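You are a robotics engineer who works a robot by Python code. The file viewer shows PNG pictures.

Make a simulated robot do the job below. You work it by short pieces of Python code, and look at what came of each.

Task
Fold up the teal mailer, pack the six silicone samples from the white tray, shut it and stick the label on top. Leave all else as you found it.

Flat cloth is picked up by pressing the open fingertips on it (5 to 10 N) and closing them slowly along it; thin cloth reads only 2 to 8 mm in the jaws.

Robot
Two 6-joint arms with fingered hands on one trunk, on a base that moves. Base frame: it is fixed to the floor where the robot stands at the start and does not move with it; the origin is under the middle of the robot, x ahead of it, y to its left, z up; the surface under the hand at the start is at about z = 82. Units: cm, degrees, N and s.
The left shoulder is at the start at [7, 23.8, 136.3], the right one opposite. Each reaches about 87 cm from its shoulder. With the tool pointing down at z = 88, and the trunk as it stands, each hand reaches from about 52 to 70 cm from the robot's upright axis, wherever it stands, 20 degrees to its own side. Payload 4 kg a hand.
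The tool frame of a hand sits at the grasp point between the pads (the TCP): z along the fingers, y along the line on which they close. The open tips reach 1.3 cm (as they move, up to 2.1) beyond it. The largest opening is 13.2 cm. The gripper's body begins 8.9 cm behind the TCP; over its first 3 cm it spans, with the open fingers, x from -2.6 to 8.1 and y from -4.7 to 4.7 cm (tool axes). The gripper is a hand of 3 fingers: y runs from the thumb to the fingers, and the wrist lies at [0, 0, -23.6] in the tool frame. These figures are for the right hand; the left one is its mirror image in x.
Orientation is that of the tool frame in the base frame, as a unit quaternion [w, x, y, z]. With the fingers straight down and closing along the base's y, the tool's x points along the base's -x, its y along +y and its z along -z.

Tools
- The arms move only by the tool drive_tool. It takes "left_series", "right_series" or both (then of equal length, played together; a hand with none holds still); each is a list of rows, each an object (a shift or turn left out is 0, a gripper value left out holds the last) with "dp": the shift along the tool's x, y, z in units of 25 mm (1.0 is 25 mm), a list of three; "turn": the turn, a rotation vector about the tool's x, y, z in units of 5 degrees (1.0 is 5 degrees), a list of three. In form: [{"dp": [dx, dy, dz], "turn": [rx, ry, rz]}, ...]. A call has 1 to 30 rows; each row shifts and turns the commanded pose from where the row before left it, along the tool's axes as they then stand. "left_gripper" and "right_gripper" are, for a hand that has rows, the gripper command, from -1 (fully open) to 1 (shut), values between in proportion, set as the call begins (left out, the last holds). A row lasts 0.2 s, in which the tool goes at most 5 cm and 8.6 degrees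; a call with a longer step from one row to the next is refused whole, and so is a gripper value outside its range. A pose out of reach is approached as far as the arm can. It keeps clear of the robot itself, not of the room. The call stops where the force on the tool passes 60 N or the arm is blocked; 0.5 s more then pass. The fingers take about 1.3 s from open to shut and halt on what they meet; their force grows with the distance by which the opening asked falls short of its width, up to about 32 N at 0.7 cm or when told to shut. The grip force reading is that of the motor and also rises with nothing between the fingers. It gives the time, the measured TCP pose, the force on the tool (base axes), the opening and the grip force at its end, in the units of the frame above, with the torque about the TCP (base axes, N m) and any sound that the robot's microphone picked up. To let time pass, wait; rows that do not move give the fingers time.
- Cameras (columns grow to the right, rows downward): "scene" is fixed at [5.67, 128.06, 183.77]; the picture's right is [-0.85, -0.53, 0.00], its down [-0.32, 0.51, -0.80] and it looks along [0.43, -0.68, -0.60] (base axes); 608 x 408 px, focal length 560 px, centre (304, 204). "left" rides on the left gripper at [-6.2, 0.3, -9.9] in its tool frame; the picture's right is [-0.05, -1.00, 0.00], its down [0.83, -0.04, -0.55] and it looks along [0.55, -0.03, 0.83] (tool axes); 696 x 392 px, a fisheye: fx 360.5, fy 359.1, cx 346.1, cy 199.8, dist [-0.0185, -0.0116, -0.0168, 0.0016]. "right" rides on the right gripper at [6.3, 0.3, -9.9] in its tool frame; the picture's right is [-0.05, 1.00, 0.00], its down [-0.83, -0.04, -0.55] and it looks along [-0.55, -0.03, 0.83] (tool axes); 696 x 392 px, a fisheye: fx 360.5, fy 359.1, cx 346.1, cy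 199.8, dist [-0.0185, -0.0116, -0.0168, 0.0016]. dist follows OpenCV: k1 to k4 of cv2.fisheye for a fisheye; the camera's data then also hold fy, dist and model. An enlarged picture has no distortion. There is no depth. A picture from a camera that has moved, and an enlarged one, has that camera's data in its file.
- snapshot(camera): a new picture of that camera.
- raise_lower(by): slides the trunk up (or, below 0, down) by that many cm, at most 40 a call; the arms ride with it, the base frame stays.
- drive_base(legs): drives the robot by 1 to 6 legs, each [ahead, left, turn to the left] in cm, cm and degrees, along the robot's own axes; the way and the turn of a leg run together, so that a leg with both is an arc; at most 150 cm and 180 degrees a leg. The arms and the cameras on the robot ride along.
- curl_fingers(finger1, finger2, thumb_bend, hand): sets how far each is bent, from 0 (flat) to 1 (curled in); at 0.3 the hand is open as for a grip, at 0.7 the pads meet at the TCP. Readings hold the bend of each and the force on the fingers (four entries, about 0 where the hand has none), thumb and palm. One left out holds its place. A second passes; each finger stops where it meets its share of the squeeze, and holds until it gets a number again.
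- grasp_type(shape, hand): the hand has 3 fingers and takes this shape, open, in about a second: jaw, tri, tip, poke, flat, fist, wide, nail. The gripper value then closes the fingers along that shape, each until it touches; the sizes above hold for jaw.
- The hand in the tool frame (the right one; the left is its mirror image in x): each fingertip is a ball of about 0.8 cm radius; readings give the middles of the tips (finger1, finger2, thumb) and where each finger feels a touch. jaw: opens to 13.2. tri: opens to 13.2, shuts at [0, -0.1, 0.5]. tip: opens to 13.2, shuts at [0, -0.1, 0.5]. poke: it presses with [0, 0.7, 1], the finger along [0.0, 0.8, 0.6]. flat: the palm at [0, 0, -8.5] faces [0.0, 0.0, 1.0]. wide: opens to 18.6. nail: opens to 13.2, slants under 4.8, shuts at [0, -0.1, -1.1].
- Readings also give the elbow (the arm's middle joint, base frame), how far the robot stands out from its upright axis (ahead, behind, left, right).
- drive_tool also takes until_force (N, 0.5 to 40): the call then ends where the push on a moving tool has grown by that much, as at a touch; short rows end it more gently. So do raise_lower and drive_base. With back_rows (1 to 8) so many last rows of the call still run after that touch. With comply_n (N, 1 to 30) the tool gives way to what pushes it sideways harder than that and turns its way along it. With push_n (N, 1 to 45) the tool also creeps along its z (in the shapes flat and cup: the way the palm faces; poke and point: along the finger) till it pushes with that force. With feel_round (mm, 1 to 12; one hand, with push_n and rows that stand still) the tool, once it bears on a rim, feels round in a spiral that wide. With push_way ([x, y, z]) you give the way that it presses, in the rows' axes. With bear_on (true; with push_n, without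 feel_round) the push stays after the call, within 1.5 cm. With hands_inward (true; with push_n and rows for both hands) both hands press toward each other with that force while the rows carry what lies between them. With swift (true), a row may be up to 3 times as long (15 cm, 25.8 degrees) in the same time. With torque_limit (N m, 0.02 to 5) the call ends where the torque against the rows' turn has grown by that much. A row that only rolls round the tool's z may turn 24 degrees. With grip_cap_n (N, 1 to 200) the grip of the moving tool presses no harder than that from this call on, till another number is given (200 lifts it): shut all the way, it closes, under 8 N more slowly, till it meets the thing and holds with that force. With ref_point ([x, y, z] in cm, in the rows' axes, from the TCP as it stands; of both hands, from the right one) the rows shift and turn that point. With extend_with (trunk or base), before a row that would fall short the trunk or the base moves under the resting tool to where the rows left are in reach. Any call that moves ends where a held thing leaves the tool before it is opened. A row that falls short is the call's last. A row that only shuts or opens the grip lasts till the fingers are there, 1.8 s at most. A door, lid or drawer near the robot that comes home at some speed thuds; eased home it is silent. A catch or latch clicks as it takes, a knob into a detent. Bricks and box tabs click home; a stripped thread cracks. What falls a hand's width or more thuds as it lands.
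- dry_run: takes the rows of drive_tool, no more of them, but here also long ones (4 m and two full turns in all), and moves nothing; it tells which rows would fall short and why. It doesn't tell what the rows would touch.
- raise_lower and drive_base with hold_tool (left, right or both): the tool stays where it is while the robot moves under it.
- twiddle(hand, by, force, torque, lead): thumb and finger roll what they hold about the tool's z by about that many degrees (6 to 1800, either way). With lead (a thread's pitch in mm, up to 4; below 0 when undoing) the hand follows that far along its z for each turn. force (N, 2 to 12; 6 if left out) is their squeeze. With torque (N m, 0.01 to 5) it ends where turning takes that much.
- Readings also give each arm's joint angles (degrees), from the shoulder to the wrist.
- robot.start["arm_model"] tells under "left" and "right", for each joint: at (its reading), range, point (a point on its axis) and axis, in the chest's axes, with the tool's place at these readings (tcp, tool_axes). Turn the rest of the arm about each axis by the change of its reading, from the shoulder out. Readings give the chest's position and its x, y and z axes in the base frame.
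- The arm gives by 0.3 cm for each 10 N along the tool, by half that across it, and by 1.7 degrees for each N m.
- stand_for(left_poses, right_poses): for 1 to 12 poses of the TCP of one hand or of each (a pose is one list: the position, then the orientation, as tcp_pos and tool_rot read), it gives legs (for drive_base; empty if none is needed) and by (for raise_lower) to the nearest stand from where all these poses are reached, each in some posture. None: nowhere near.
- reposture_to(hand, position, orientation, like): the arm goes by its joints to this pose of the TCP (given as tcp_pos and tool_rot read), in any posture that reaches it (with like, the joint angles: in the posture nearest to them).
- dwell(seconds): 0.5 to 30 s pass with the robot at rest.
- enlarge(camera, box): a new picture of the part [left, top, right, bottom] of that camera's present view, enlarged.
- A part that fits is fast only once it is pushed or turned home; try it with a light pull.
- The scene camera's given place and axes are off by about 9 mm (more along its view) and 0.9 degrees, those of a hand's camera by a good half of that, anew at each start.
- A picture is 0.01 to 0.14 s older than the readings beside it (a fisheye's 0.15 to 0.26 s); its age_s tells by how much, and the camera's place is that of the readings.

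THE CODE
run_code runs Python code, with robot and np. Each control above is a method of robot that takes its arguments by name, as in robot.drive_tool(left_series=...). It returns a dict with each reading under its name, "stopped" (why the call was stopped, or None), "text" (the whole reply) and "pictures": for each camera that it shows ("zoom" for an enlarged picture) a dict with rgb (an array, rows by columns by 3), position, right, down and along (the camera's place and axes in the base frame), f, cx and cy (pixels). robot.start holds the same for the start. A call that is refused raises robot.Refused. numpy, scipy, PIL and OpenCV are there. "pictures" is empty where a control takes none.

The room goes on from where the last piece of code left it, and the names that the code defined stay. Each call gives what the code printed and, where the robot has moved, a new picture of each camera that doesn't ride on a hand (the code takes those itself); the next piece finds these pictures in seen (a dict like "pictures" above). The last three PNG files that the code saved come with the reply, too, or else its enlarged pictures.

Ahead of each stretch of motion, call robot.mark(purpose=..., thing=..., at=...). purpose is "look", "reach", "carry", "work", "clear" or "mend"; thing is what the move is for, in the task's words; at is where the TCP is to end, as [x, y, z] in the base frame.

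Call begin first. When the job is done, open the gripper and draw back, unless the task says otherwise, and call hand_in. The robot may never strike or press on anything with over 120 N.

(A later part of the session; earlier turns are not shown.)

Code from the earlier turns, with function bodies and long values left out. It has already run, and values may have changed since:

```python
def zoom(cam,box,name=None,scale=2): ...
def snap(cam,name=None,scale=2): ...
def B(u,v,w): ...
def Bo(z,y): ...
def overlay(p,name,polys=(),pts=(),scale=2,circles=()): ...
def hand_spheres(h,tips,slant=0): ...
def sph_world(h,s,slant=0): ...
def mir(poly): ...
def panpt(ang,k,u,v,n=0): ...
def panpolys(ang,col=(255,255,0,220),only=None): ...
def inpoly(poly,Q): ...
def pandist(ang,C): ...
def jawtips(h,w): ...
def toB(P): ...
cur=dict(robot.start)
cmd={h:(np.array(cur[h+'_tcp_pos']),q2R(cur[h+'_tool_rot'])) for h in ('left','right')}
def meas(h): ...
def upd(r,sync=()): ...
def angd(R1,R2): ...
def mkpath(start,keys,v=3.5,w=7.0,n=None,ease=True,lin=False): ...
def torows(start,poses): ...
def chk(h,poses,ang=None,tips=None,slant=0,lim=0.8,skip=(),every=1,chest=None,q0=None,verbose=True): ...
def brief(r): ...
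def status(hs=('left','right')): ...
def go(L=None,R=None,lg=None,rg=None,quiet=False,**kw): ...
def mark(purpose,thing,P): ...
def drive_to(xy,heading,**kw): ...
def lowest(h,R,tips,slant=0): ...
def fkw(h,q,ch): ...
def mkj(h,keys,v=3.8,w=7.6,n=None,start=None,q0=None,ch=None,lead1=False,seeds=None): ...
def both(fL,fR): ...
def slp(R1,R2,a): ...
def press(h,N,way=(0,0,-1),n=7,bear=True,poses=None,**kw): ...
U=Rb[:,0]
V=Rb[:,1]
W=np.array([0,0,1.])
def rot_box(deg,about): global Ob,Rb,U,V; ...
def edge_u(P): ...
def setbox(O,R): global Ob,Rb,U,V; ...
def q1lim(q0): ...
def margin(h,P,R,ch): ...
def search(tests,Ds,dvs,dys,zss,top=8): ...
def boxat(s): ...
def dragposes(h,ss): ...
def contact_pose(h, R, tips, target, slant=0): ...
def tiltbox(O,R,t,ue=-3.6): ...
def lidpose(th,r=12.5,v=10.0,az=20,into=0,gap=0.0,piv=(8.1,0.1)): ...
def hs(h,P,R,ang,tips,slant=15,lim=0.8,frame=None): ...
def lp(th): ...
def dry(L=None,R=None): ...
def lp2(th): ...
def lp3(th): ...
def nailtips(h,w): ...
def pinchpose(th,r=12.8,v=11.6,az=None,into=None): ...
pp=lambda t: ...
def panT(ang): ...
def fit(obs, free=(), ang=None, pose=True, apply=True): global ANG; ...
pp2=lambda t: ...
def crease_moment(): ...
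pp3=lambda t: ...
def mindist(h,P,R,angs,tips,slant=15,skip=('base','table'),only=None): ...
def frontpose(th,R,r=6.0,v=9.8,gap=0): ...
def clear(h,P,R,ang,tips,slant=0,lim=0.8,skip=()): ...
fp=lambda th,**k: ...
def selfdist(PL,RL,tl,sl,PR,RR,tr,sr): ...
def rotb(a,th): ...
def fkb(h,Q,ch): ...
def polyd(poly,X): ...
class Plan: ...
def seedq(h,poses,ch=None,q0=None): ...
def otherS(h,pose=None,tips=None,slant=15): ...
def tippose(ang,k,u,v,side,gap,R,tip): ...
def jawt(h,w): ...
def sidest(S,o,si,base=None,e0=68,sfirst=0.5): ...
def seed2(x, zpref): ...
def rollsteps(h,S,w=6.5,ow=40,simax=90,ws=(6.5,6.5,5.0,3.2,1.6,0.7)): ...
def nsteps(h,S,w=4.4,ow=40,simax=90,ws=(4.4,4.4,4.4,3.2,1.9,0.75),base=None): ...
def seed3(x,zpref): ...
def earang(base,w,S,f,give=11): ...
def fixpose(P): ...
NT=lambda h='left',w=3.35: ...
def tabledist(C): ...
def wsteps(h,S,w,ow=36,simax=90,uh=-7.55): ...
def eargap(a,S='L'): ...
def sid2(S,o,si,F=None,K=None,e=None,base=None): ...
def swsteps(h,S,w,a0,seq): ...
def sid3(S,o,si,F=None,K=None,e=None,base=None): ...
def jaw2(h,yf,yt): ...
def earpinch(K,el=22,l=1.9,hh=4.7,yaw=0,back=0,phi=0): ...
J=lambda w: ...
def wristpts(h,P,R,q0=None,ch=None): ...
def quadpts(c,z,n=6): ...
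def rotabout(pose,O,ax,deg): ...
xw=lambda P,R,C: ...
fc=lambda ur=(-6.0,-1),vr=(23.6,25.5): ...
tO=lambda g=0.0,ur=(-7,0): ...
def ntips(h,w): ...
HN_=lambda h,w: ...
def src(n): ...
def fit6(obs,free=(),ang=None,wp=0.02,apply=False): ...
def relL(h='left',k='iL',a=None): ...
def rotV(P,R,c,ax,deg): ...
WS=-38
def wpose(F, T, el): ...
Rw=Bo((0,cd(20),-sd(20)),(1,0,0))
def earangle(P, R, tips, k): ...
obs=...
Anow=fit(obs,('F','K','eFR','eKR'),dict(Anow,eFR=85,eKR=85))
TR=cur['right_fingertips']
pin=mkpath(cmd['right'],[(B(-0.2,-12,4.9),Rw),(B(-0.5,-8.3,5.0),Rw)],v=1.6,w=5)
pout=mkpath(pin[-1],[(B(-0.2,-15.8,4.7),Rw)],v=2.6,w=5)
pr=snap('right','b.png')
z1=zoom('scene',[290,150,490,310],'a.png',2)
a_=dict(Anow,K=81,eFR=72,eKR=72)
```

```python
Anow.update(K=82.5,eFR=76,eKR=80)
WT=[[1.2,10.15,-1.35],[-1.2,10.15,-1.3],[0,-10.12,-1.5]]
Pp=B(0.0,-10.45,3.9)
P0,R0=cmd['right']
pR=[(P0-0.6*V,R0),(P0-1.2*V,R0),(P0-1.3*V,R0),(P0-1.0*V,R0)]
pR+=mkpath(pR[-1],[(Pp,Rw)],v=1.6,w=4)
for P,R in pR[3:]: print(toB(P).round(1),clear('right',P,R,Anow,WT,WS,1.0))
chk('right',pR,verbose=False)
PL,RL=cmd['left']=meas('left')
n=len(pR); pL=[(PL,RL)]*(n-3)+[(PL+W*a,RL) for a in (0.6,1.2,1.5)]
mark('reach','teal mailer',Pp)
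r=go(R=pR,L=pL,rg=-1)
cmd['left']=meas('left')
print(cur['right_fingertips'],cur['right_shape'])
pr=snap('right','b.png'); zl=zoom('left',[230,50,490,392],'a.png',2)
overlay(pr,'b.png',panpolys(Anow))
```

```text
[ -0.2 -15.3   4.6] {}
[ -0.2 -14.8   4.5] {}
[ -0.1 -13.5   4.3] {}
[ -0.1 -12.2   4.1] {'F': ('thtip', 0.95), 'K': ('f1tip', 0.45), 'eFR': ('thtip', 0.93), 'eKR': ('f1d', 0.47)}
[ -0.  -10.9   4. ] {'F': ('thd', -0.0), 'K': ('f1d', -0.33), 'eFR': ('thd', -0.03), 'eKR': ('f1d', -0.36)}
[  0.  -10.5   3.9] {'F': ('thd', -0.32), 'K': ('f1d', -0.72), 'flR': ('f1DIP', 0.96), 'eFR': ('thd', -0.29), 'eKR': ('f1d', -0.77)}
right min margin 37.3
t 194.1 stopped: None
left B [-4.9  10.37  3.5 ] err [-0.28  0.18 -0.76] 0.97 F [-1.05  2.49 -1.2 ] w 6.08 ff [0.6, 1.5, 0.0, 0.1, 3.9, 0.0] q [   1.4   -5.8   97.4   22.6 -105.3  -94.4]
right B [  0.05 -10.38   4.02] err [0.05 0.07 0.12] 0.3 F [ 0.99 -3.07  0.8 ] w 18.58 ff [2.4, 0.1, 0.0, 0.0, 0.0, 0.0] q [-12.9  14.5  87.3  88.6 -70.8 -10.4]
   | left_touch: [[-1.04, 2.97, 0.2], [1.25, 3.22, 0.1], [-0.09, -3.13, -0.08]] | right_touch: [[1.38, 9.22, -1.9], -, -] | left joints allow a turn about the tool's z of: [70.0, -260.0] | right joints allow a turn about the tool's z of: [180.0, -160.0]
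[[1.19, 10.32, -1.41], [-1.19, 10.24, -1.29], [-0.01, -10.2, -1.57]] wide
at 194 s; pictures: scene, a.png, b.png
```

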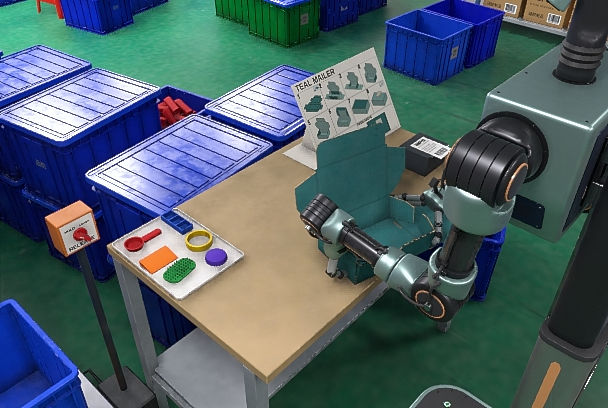

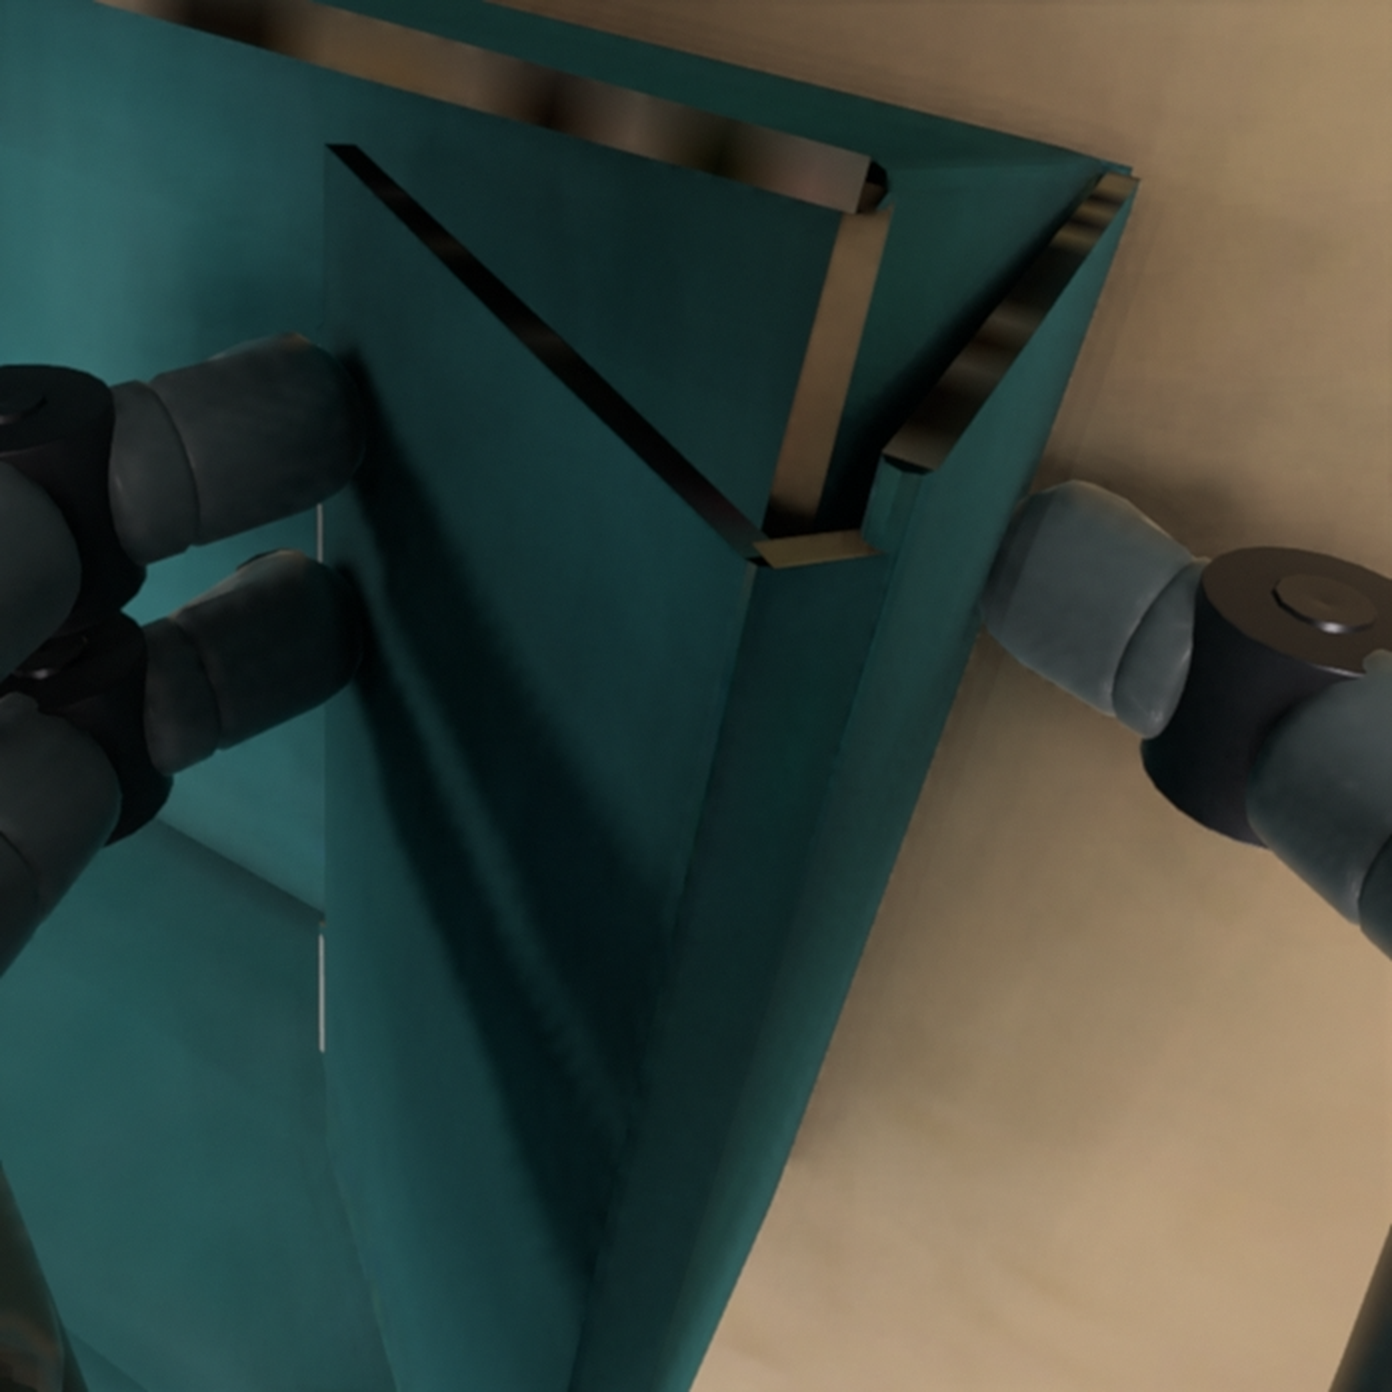

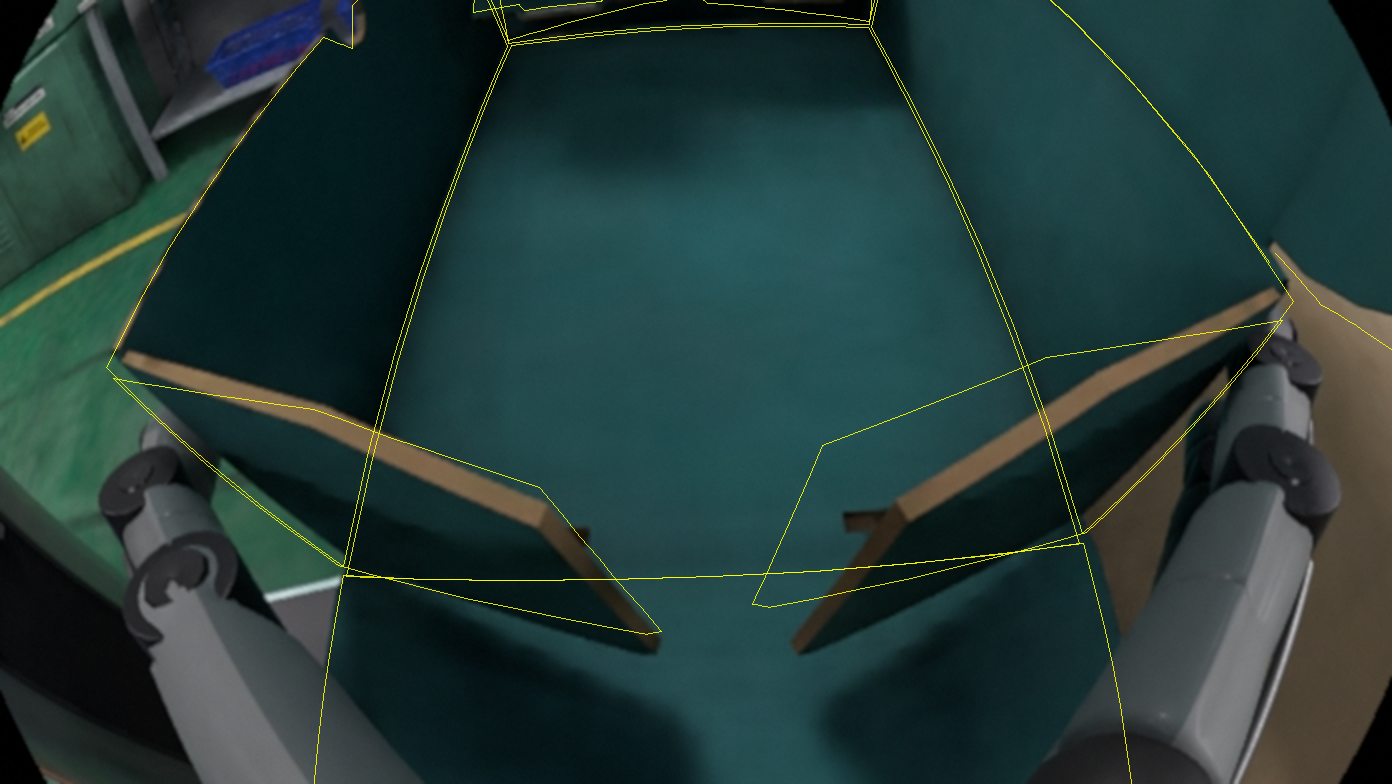

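```python
P0,R0=cmd['right']
mark('work','teal mailer',P0)
r=go(R=[(P0+0.1*V,R0)]*5,rg=1-2*16.0/18.6,grip_cap_n=10)
status(['left']); print(cur['right_fingertips'],cur['right_grasp_force'])
pr=snap('right','b.png'); zl=zoom('left',[230,50,490,392],'a.png',2)
overlay(pr,'b.png',panpolys(dict(Anow,F=90,K=90)))
```

```text
t 195.5 stopped: stopped in row 3 (right hand): the held thing left the tool; the commanded pose is now the measured one
right B [  0.05 -10.35   4.03] err [0.05 0.   0.13] 0.32 F [ 0.82 -2.71  0.3 ] w 17.63 ff [1.8, 1.2, 0.1, 0.0, 2.0, 0.0] q [-13.   14.6  87.5  88.7 -70.8 -10.3]
   | left_mean force: [0.17, 2.23, -0.1] | left_touch: [-, [1.12, 2.91, 0.0], [-0.02, -2.96, -0.22]] | right_mean force: [0.47, -3.4, 1.18] | right_touch: [[1.25, 8.61, -1.93], [-1.06, 8.6, -1.09], [0.11, -8.37, -1.83]] | right joints allow a turn about the tool's z of: [180.0, -160.0] | stopped in row 3 (right hand): the held thing left the tool; the commanded pose is now the measured one
t 195.5 stopped: stopped in row 3 (right hand): the held thing left the tool; the commanded pose is now the measured one
left B [-4.85 10.35  3.51] err [ 0.05 -0.02  0.01] 0.0 F [-0.89  1.9   0.9 ] w 5.91 ff [0.2, 0.5, 0.2, 0.1, 3.1, 0.0] q [   1.5   -5.9   97.3   22.5 -105.3  -94.4]
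   | left_mean force: [0.17, 2.23, -0.1] | left_touch: [-, [1.12, 2.91, 0.0], [-0.02, -2.96, -0.22]] | right_mean force: [0.47, -3.4, 1.18] | right_touch: [[1.25, 8.61, -1.93], [-1.06, 8.6, -1.09], [0.11, -8.37, -1.83]] | right joints allow a turn about the tool's z of: [180.0, -160.0] | stopped in row 3 (right hand): the held thing left the tool; the commanded pose is now the measured one
[[1.21, 9.81, -1.01], [-1.19, 9.38, -0.74], [-0.09, -9.49, -0.89]] 7.7
at 195 s; pictures: scene, a.png, b.png
```

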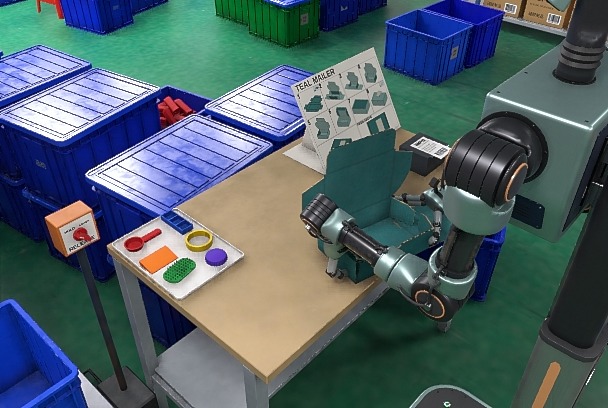

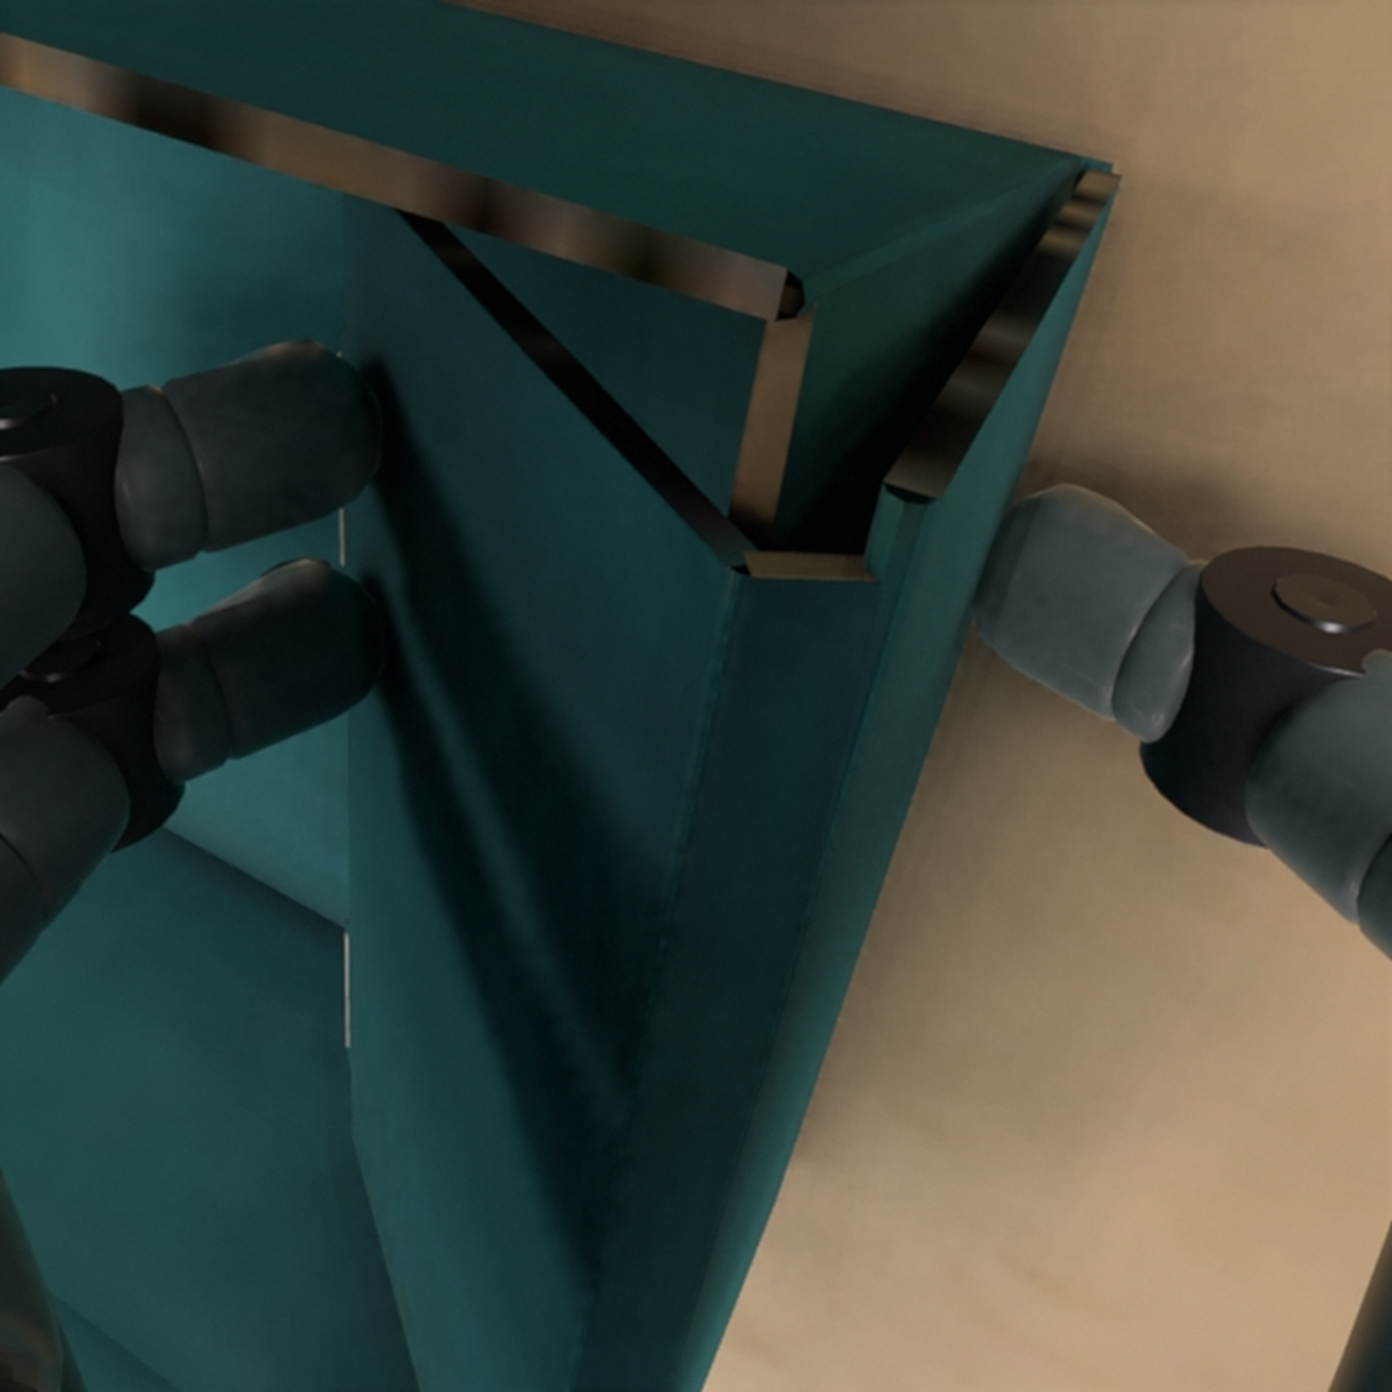

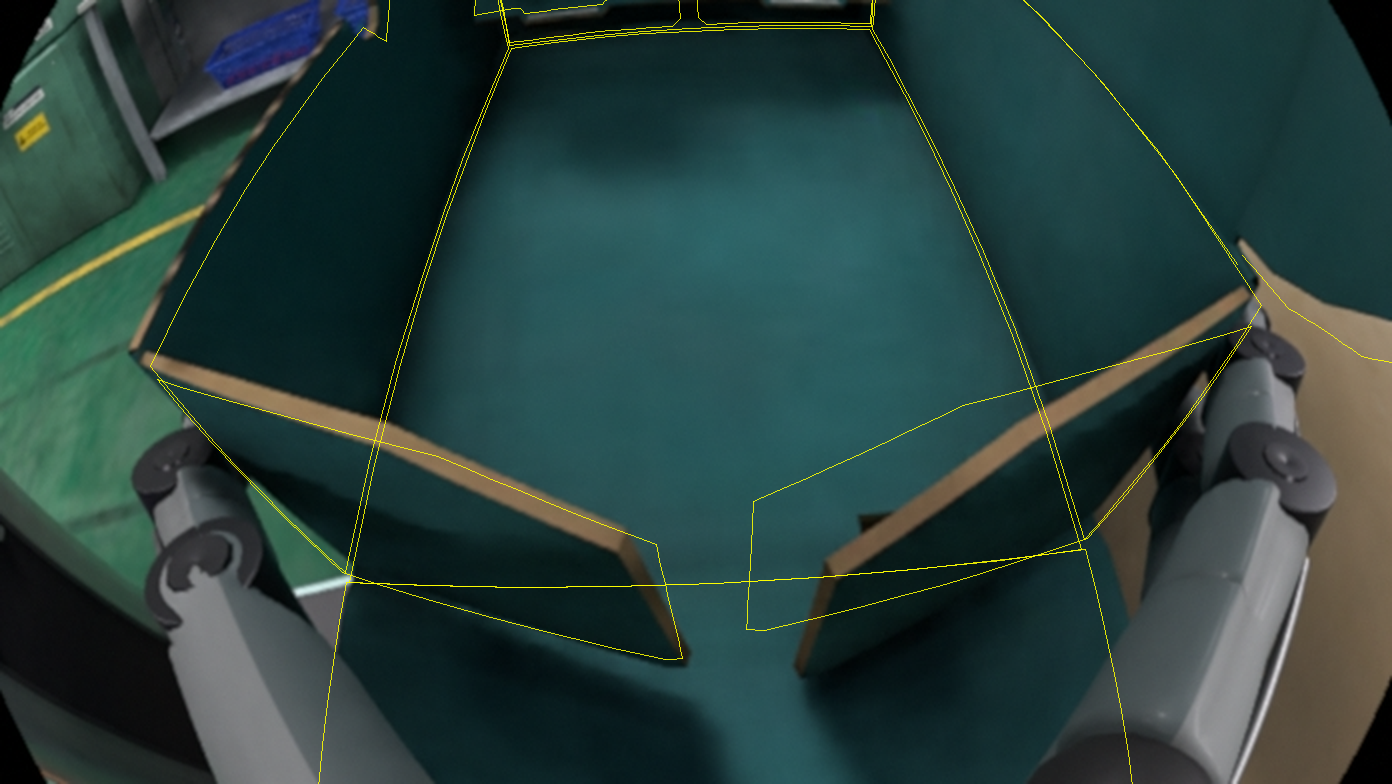

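```python
z1=zoom('scene',[290,150,490,310],'a.png',2)
obs=[(zl,783,293,2,'F',-15.5,12.25,0),(zl,912,490,2,'oL',-8.2,20.05,0),(zl,1100,177,2,'oL',-8.2,12.55,0),(zl,738,560,2,'iL',-7.85,20.6,0),(zl,353,1130,2,'iL',7.5,28,-0.1),(zl,346,990,2,'iL',4.25,28.3,0),(zl,348,930,2,'base',8.0,-0.0,0.1),
(pr,135,350,2,'F',-15.5,-12.25,0),(pr,1252,280,2,'K',15.65,-12.25,0),(pr,350,578,2,'base',-8.1,-12.45,0.1),(pr,1092,535,2,'base',8.1,-12.45,0.1),(pr,625,542,2,'eFR',-13.8,-19.95,0),(pr,686,656,2,'eFR',-8.7,-19.95,0),(pr,835,568,2,'eKR',13.8,-19.95,0),(pr,800,668,2,'eKR',8.7,-19.95,0),(pr,335,32,2,'F',-15.5,-1.1,0)]
obs.pop(6)
Anow=fit(obs,('F','K','oL','sL','iL','eFR','eKR'),dict(Anow,F=85,K=90,sL=50,iL=80))
overlay(zl,'b.png',panpolys(Anow)); overlay(z1,'a.png',panpolys(Anow)); overlay(pr,'c.png',panpolys(Anow)); relL()
```

```text
dpose [0.01 0.23 1.36] {'F': 84.6, 'K': 89.3, 'oL': 87.4, 'sL': 35.1, 'iL': 96.4, 'eFR': 72.9, 'eKR': 70.4} res [0.21 0.05 0.15 0.07 0.11 0.14 0.3  0.24 0.23 0.14 0.07 0.07 0.1  0.24 0.22]
P [-4.61 10.24  3.51] z [-0.01 -0.48 -0.88] y [ 0.09 -0.88  0.48] tips [array([-5.51,  7.24,  5.57]), array([-3.08,  7.32,  5.45]), array([-4.91, 13.63,  2.25])]
iL [array([-5.51, 26.37, -1.11]), array([-3.08, 26.39, -0.97]), array([-4.91, 23.49,  5.49])]
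at 195 s; pictures: b.png, a.png, c.png
```

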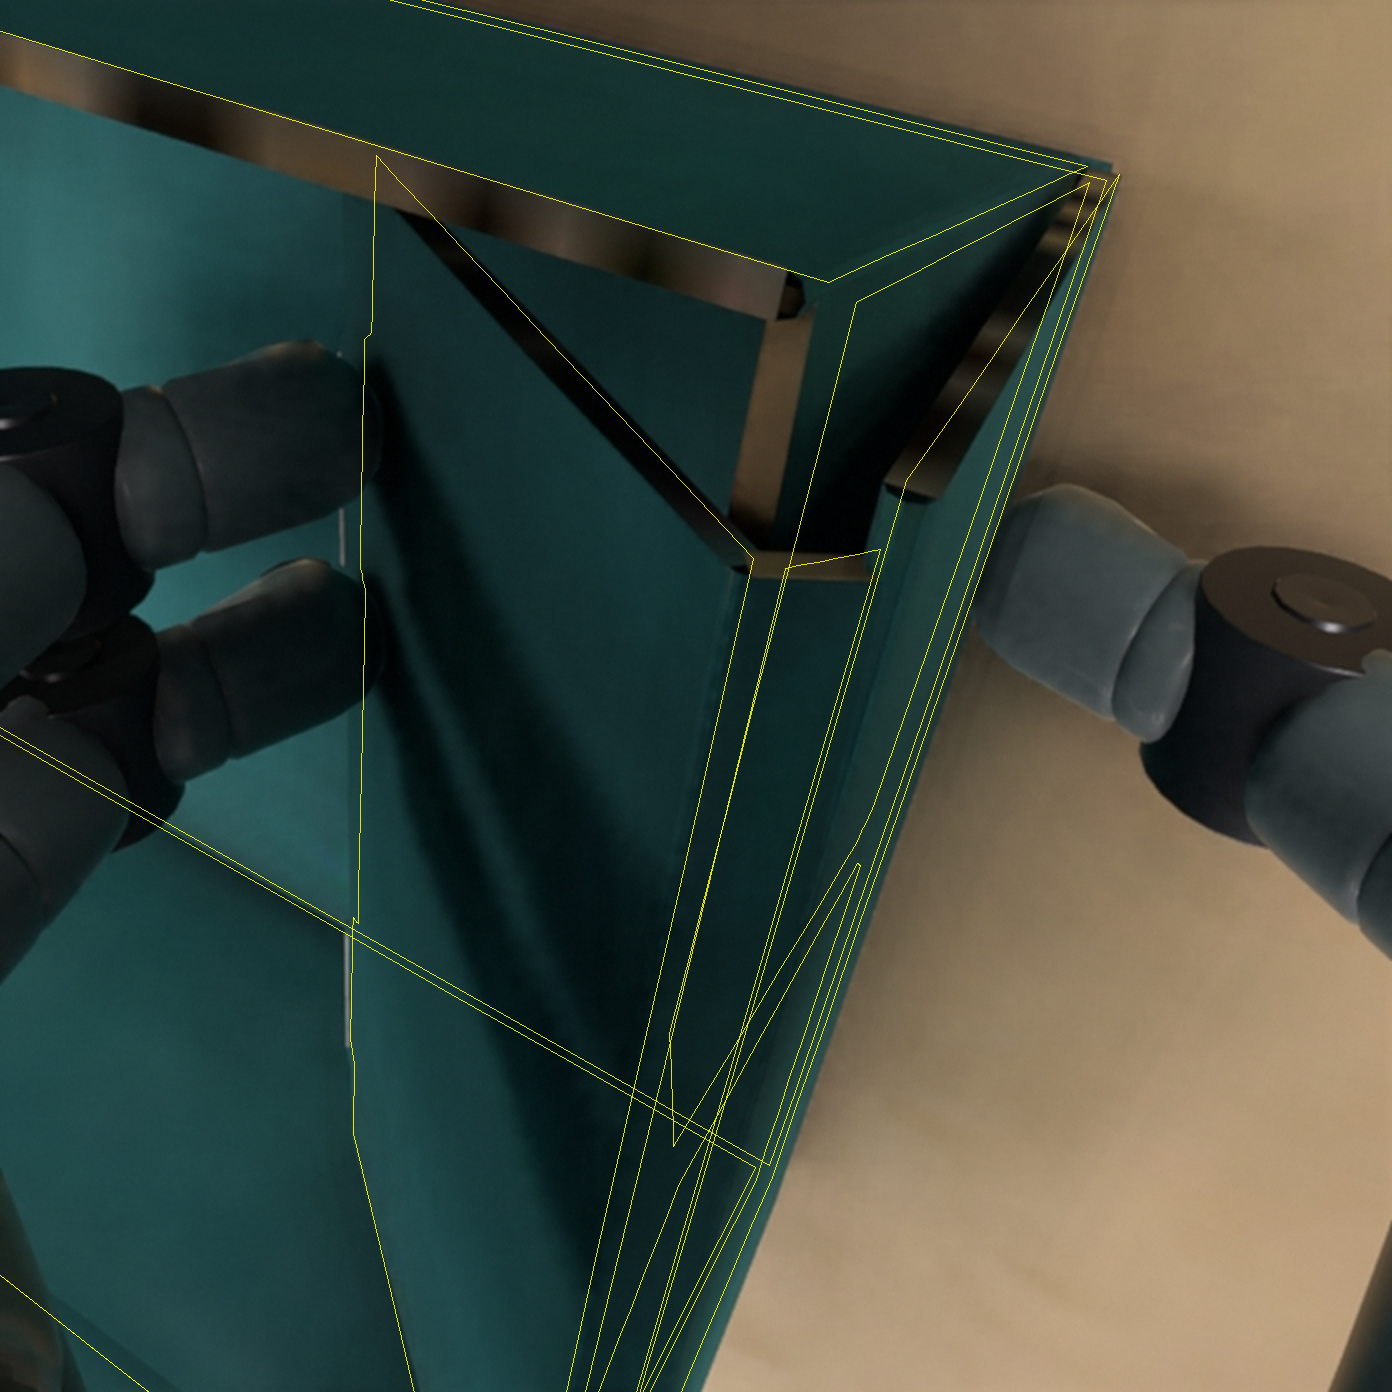

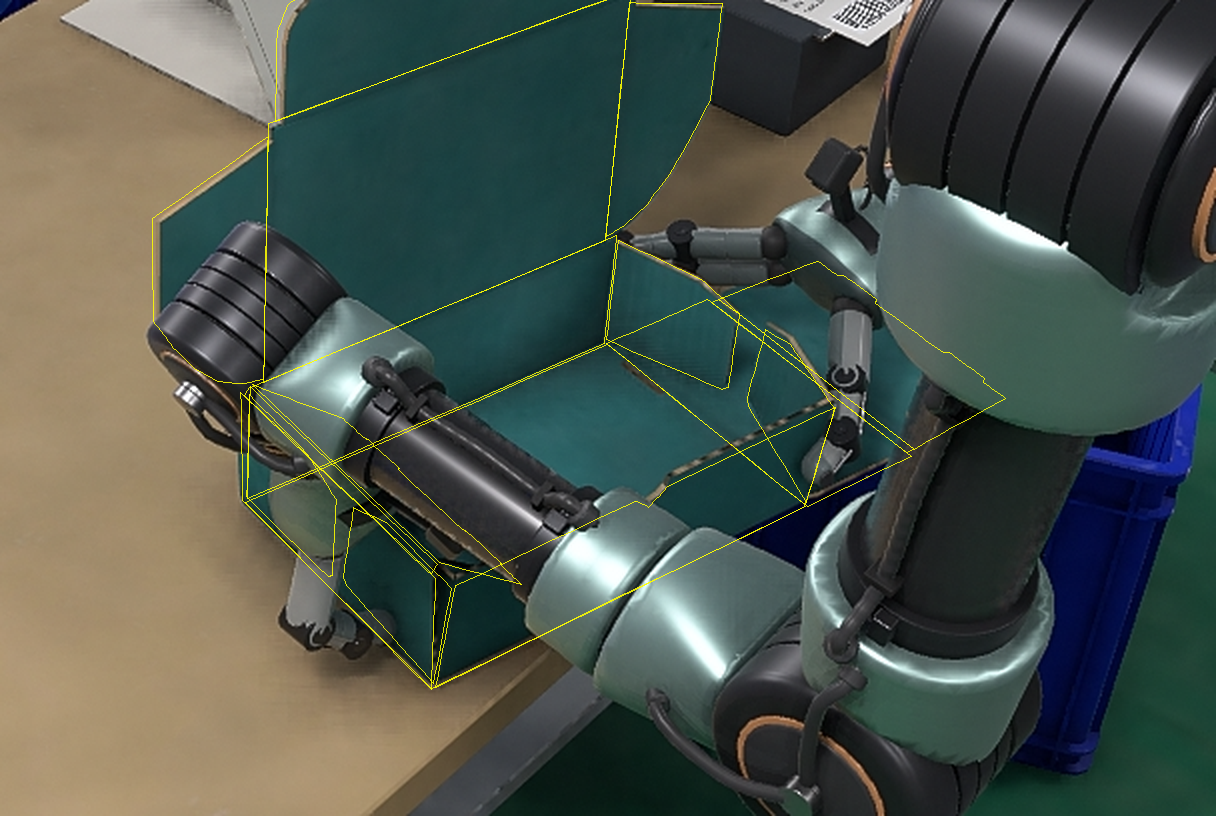

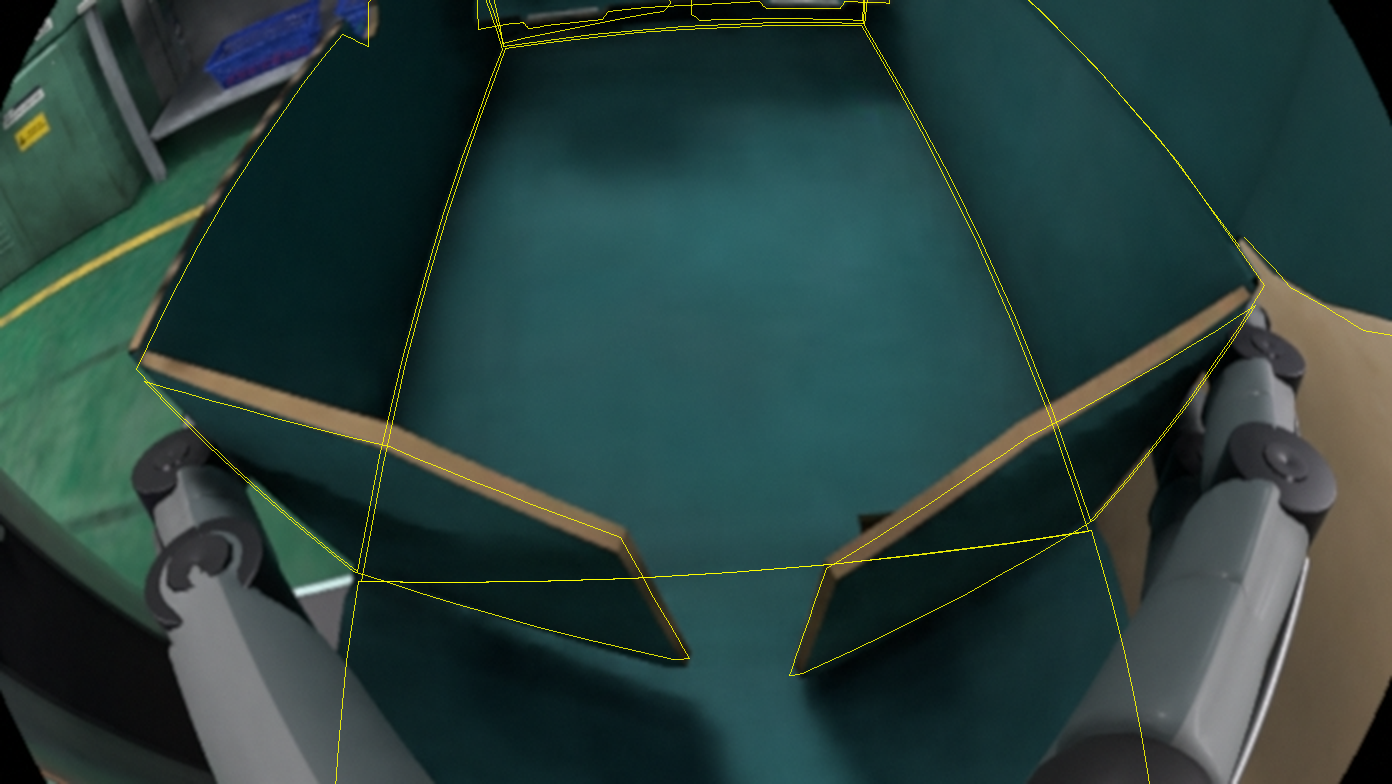

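```python
P0,R0=cmd['right']
r=go(R=[(P0+0.15*U,R0)]*4,rg=1-2*15.0/18.6,grip_cap_n=12)
status(['left']); print(cur['right_fingertips'],cur['right_grasp_force'])
pr=snap('right','b.png'); zl=zoom('left',[230,50,490,392],'a.png',2)
overlay(pr,'b.png',panpolys(dict(Anow,F=90,K=90)))
```

```text
t 196.8 stopped: None
right B [  0.1  -10.58   4.02] err [ 0.16 -0.01 -0.01] 0.28 F [-0.32 -3.52  0.8 ] w 16.82 ff [3.6, 4.9, 0.1, 0.0, 8.2, 0.1] q [-12.6  14.6  87.1  88.6 -71.1 -10.3]
   | left_mean force: [0.9, 3.52, -0.2] | left_touch: [-, [1.22, 2.86, -0.08], [0.0, -3.02, -0.28]] | right_mean force: [-1.07, -3.7, 0.99] | right_touch: [[1.2, 8.33, -1.81], [-1.05, 8.24, -1.08], [-0.01, -8.14, -1.7]] | right joints allow a turn about the tool's z of: [180.0, -160.0]
t 196.8 stopped: None
left B [-4.64 10.31  3.53] err [0.03 0.06 0.03] 0.16 F [-0.72  3.4  -0.7 ] w 5.75 ff [0.2, 0.4, 0.0, 0.0, 3.9, 0.0] q [   1.5   -5.8   97.4   22.6 -105.3  -94.4]
   | left_mean force: [0.9, 3.52, -0.2] | left_touch: [-, [1.22, 2.86, -0.08], [0.0, -3.02, -0.28]] | right_mean force: [-1.07, -3.7, 0.99] | right_touch: [[1.2, 8.33, -1.81], [-1.05, 8.24, -1.08], [-0.01, -8.14, -1.7]] | right joints allow a turn about the tool's z of: [180.0, -160.0]
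[[1.2, 9.3, -0.7], [-1.25, 8.95, -0.59], [-0.01, -8.94, -0.68]] 12.3
at 197 s; pictures: scene, a.png, b.png
```

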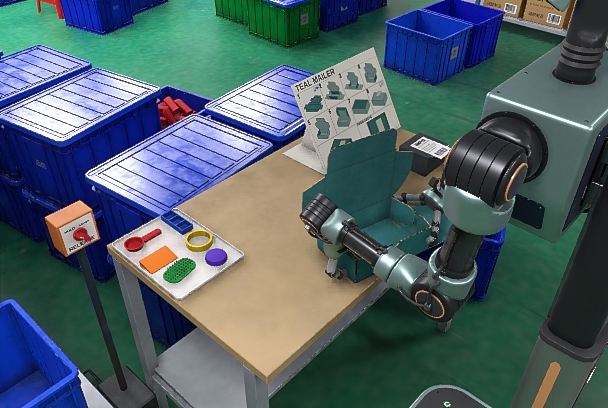

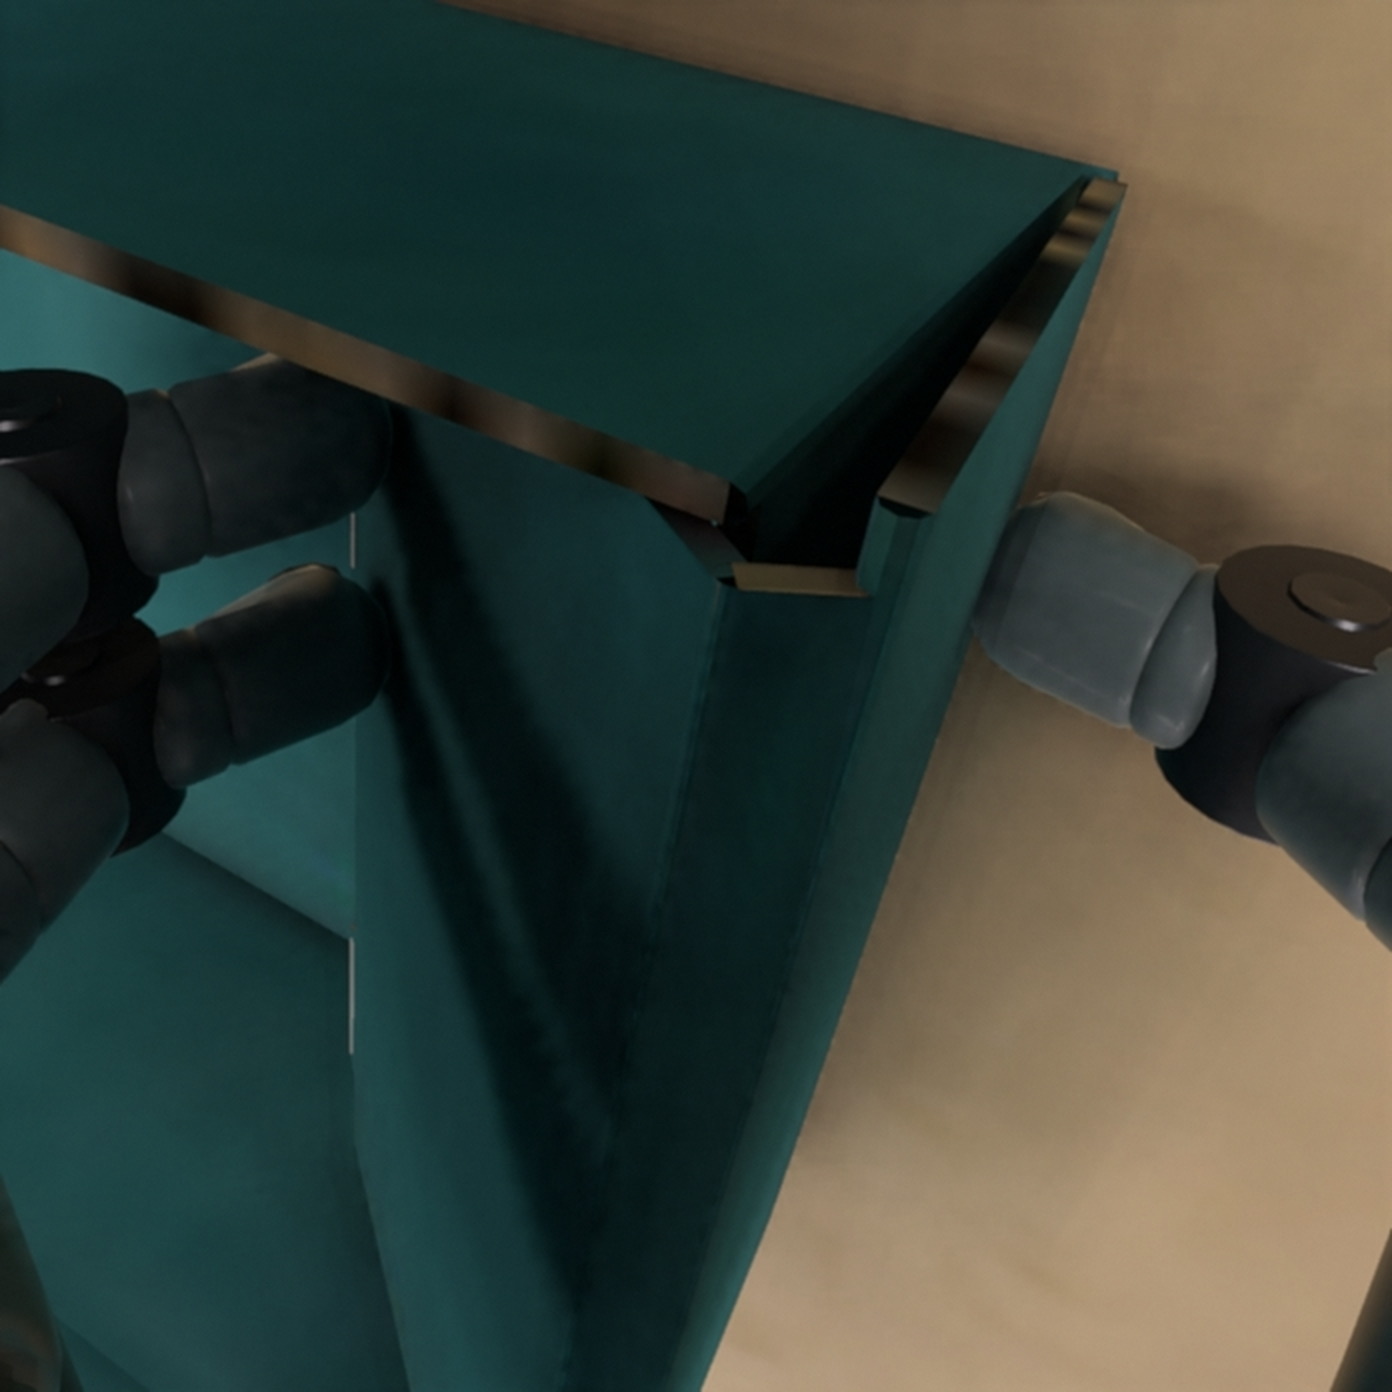

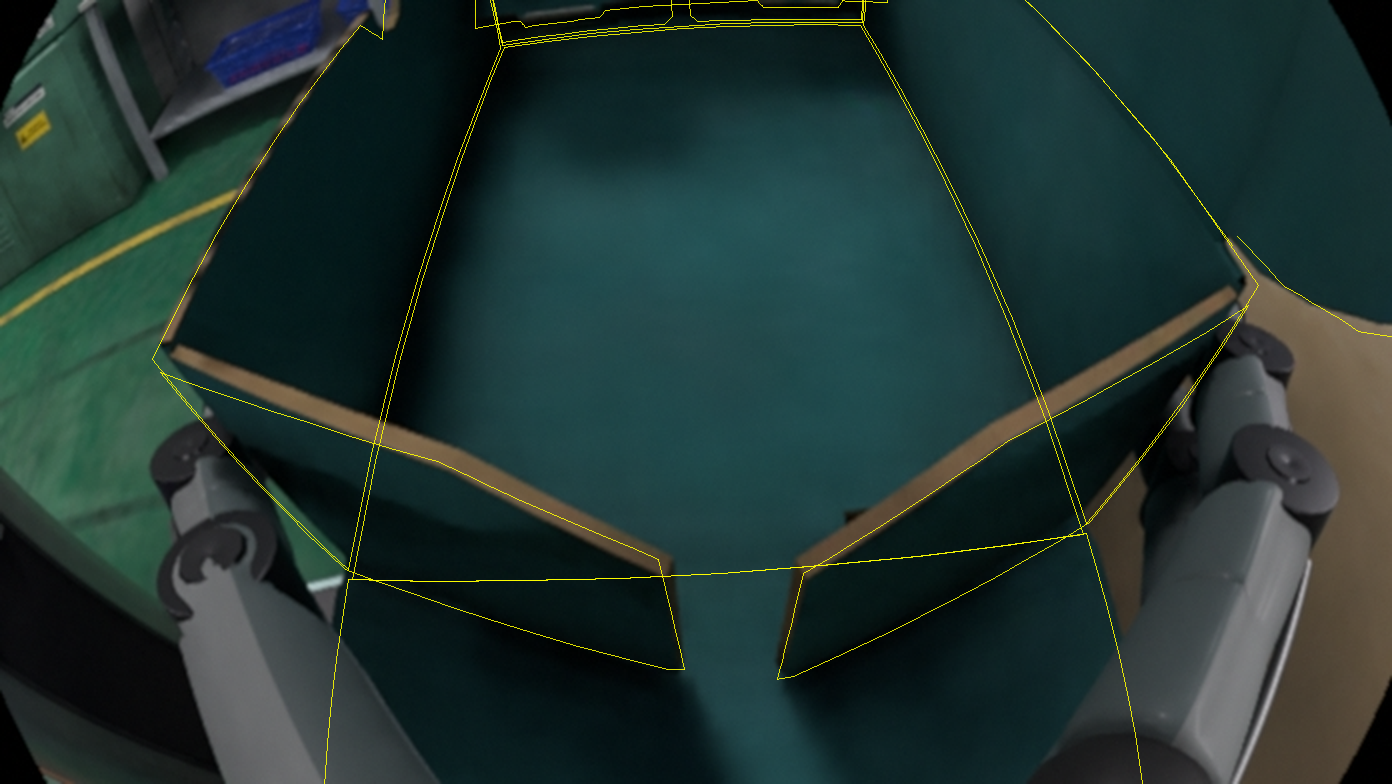

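```python
Anow.update(F=90.5,K=90.5)
P0,R0=cmd['left']
Rf=Bo((0.0,-0.46,-0.89),(0.0,-0.89,0.46)); Pf=B(-4.5,11.55,2.9)
p1=mkpath(cmd['left'],[(Pf,Rf)],n=6,ease=False)+[(Pf,Rf)]*2
chk('left',p1,every=4)
mark('work','teal mailer',Pf)
r=go(L=p1,lg=1,grip_cap_n=15)
status(['right']); print(cur['left_fingertips'],cur['left_grasp_force']); relL()
pr=snap('right','b.png'); zl=zoom('left',[230,50,490,392],'a.png',2)
```

```text
l 0 [-4.6 10.5  3.4] q [   2.   -5.   96.   23. -105.  -95.]   {}
l 4 [-4.5 11.3  3. ] q [   2.   -4.   96.   23. -104.  -99.]   {}
l 7 [-4.5 11.6  2.9] q [   2.   -4.   96.   23. -104. -100.]   {}
left min margin 10.0
t 198.5 stopped: stopped in row 7 (left hand): the held thing left the tool; the commanded pose is now the measured one
left B [-4.48 11.2   3.03] err [ 0.02 -0.35  0.13] 0.97 F [-0.16 -2.14  0.2 ] w 5.31 ff [1.0, 1.1, 0.1, 0.1, 0.9, 0.0] q [   2.    -4.7   96.3   22.9 -104.5  -98.7]
   | left_touch: [[-1.08, 2.52, -0.5], [1.19, 2.53, -0.53], [-0.1, -2.31, -0.46]] | right_touch: [[1.18, 8.27, -1.7], [-1.03, 8.28, -0.87], [0.06, -8.11, -1.63]] | left joints allow a turn about the tool's z of: [70.0, -270.0] | stopped in row 7 (left hand): the held thing left the tool; the commanded pose is now the measured one
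t 198.5 stopped: stopped in row 7 (left hand): the held thing left the tool; the commanded pose is now the measured one
right B [  0.04 -10.4    4.04] err [0.1  0.18 0.01] 0.27 F [-0.5   1.64  0.6 ] w 16.7 ff [3.0, 6.2, 0.0, 0.1, 9.7, 0.1] q [-12.6  14.2  87.3  88.2 -70.8 -10.2]
   | left_touch: [[-1.08, 2.52, -0.5], [1.19, 2.53, -0.53], [-0.1, -2.31, -0.46]] | right_touch: [[1.18, 8.27, -1.7], [-1.03, 8.28, -0.87], [0.06, -8.11, -1.63]] | left joints allow a turn about the tool's z of: [70.0, -270.0] | stopped in row 7 (left hand): the held thing left the tool; the commanded pose is now the measured one
[[-1.16, 3.13, -0.76], [1.22, 3.19, -0.72], [0.02, -3.0, -0.87]] 11.3
P [-4.48 11.2   3.03] z [-0.   -0.46 -0.89] y [ 0.02 -0.89  0.46] tips [array([-5.59,  8.77,  5.17]), array([-3.21,  8.72,  5.13]), array([-4.5 , 14.26,  2.41])]
iL [array([-5.59, 25.44,  0.16]), array([-3.21, 25.49,  0.16]), array([-4.5 , 22.9 ,  5.76])]
at 199 s; pictures: scene, b.png, a.png
```

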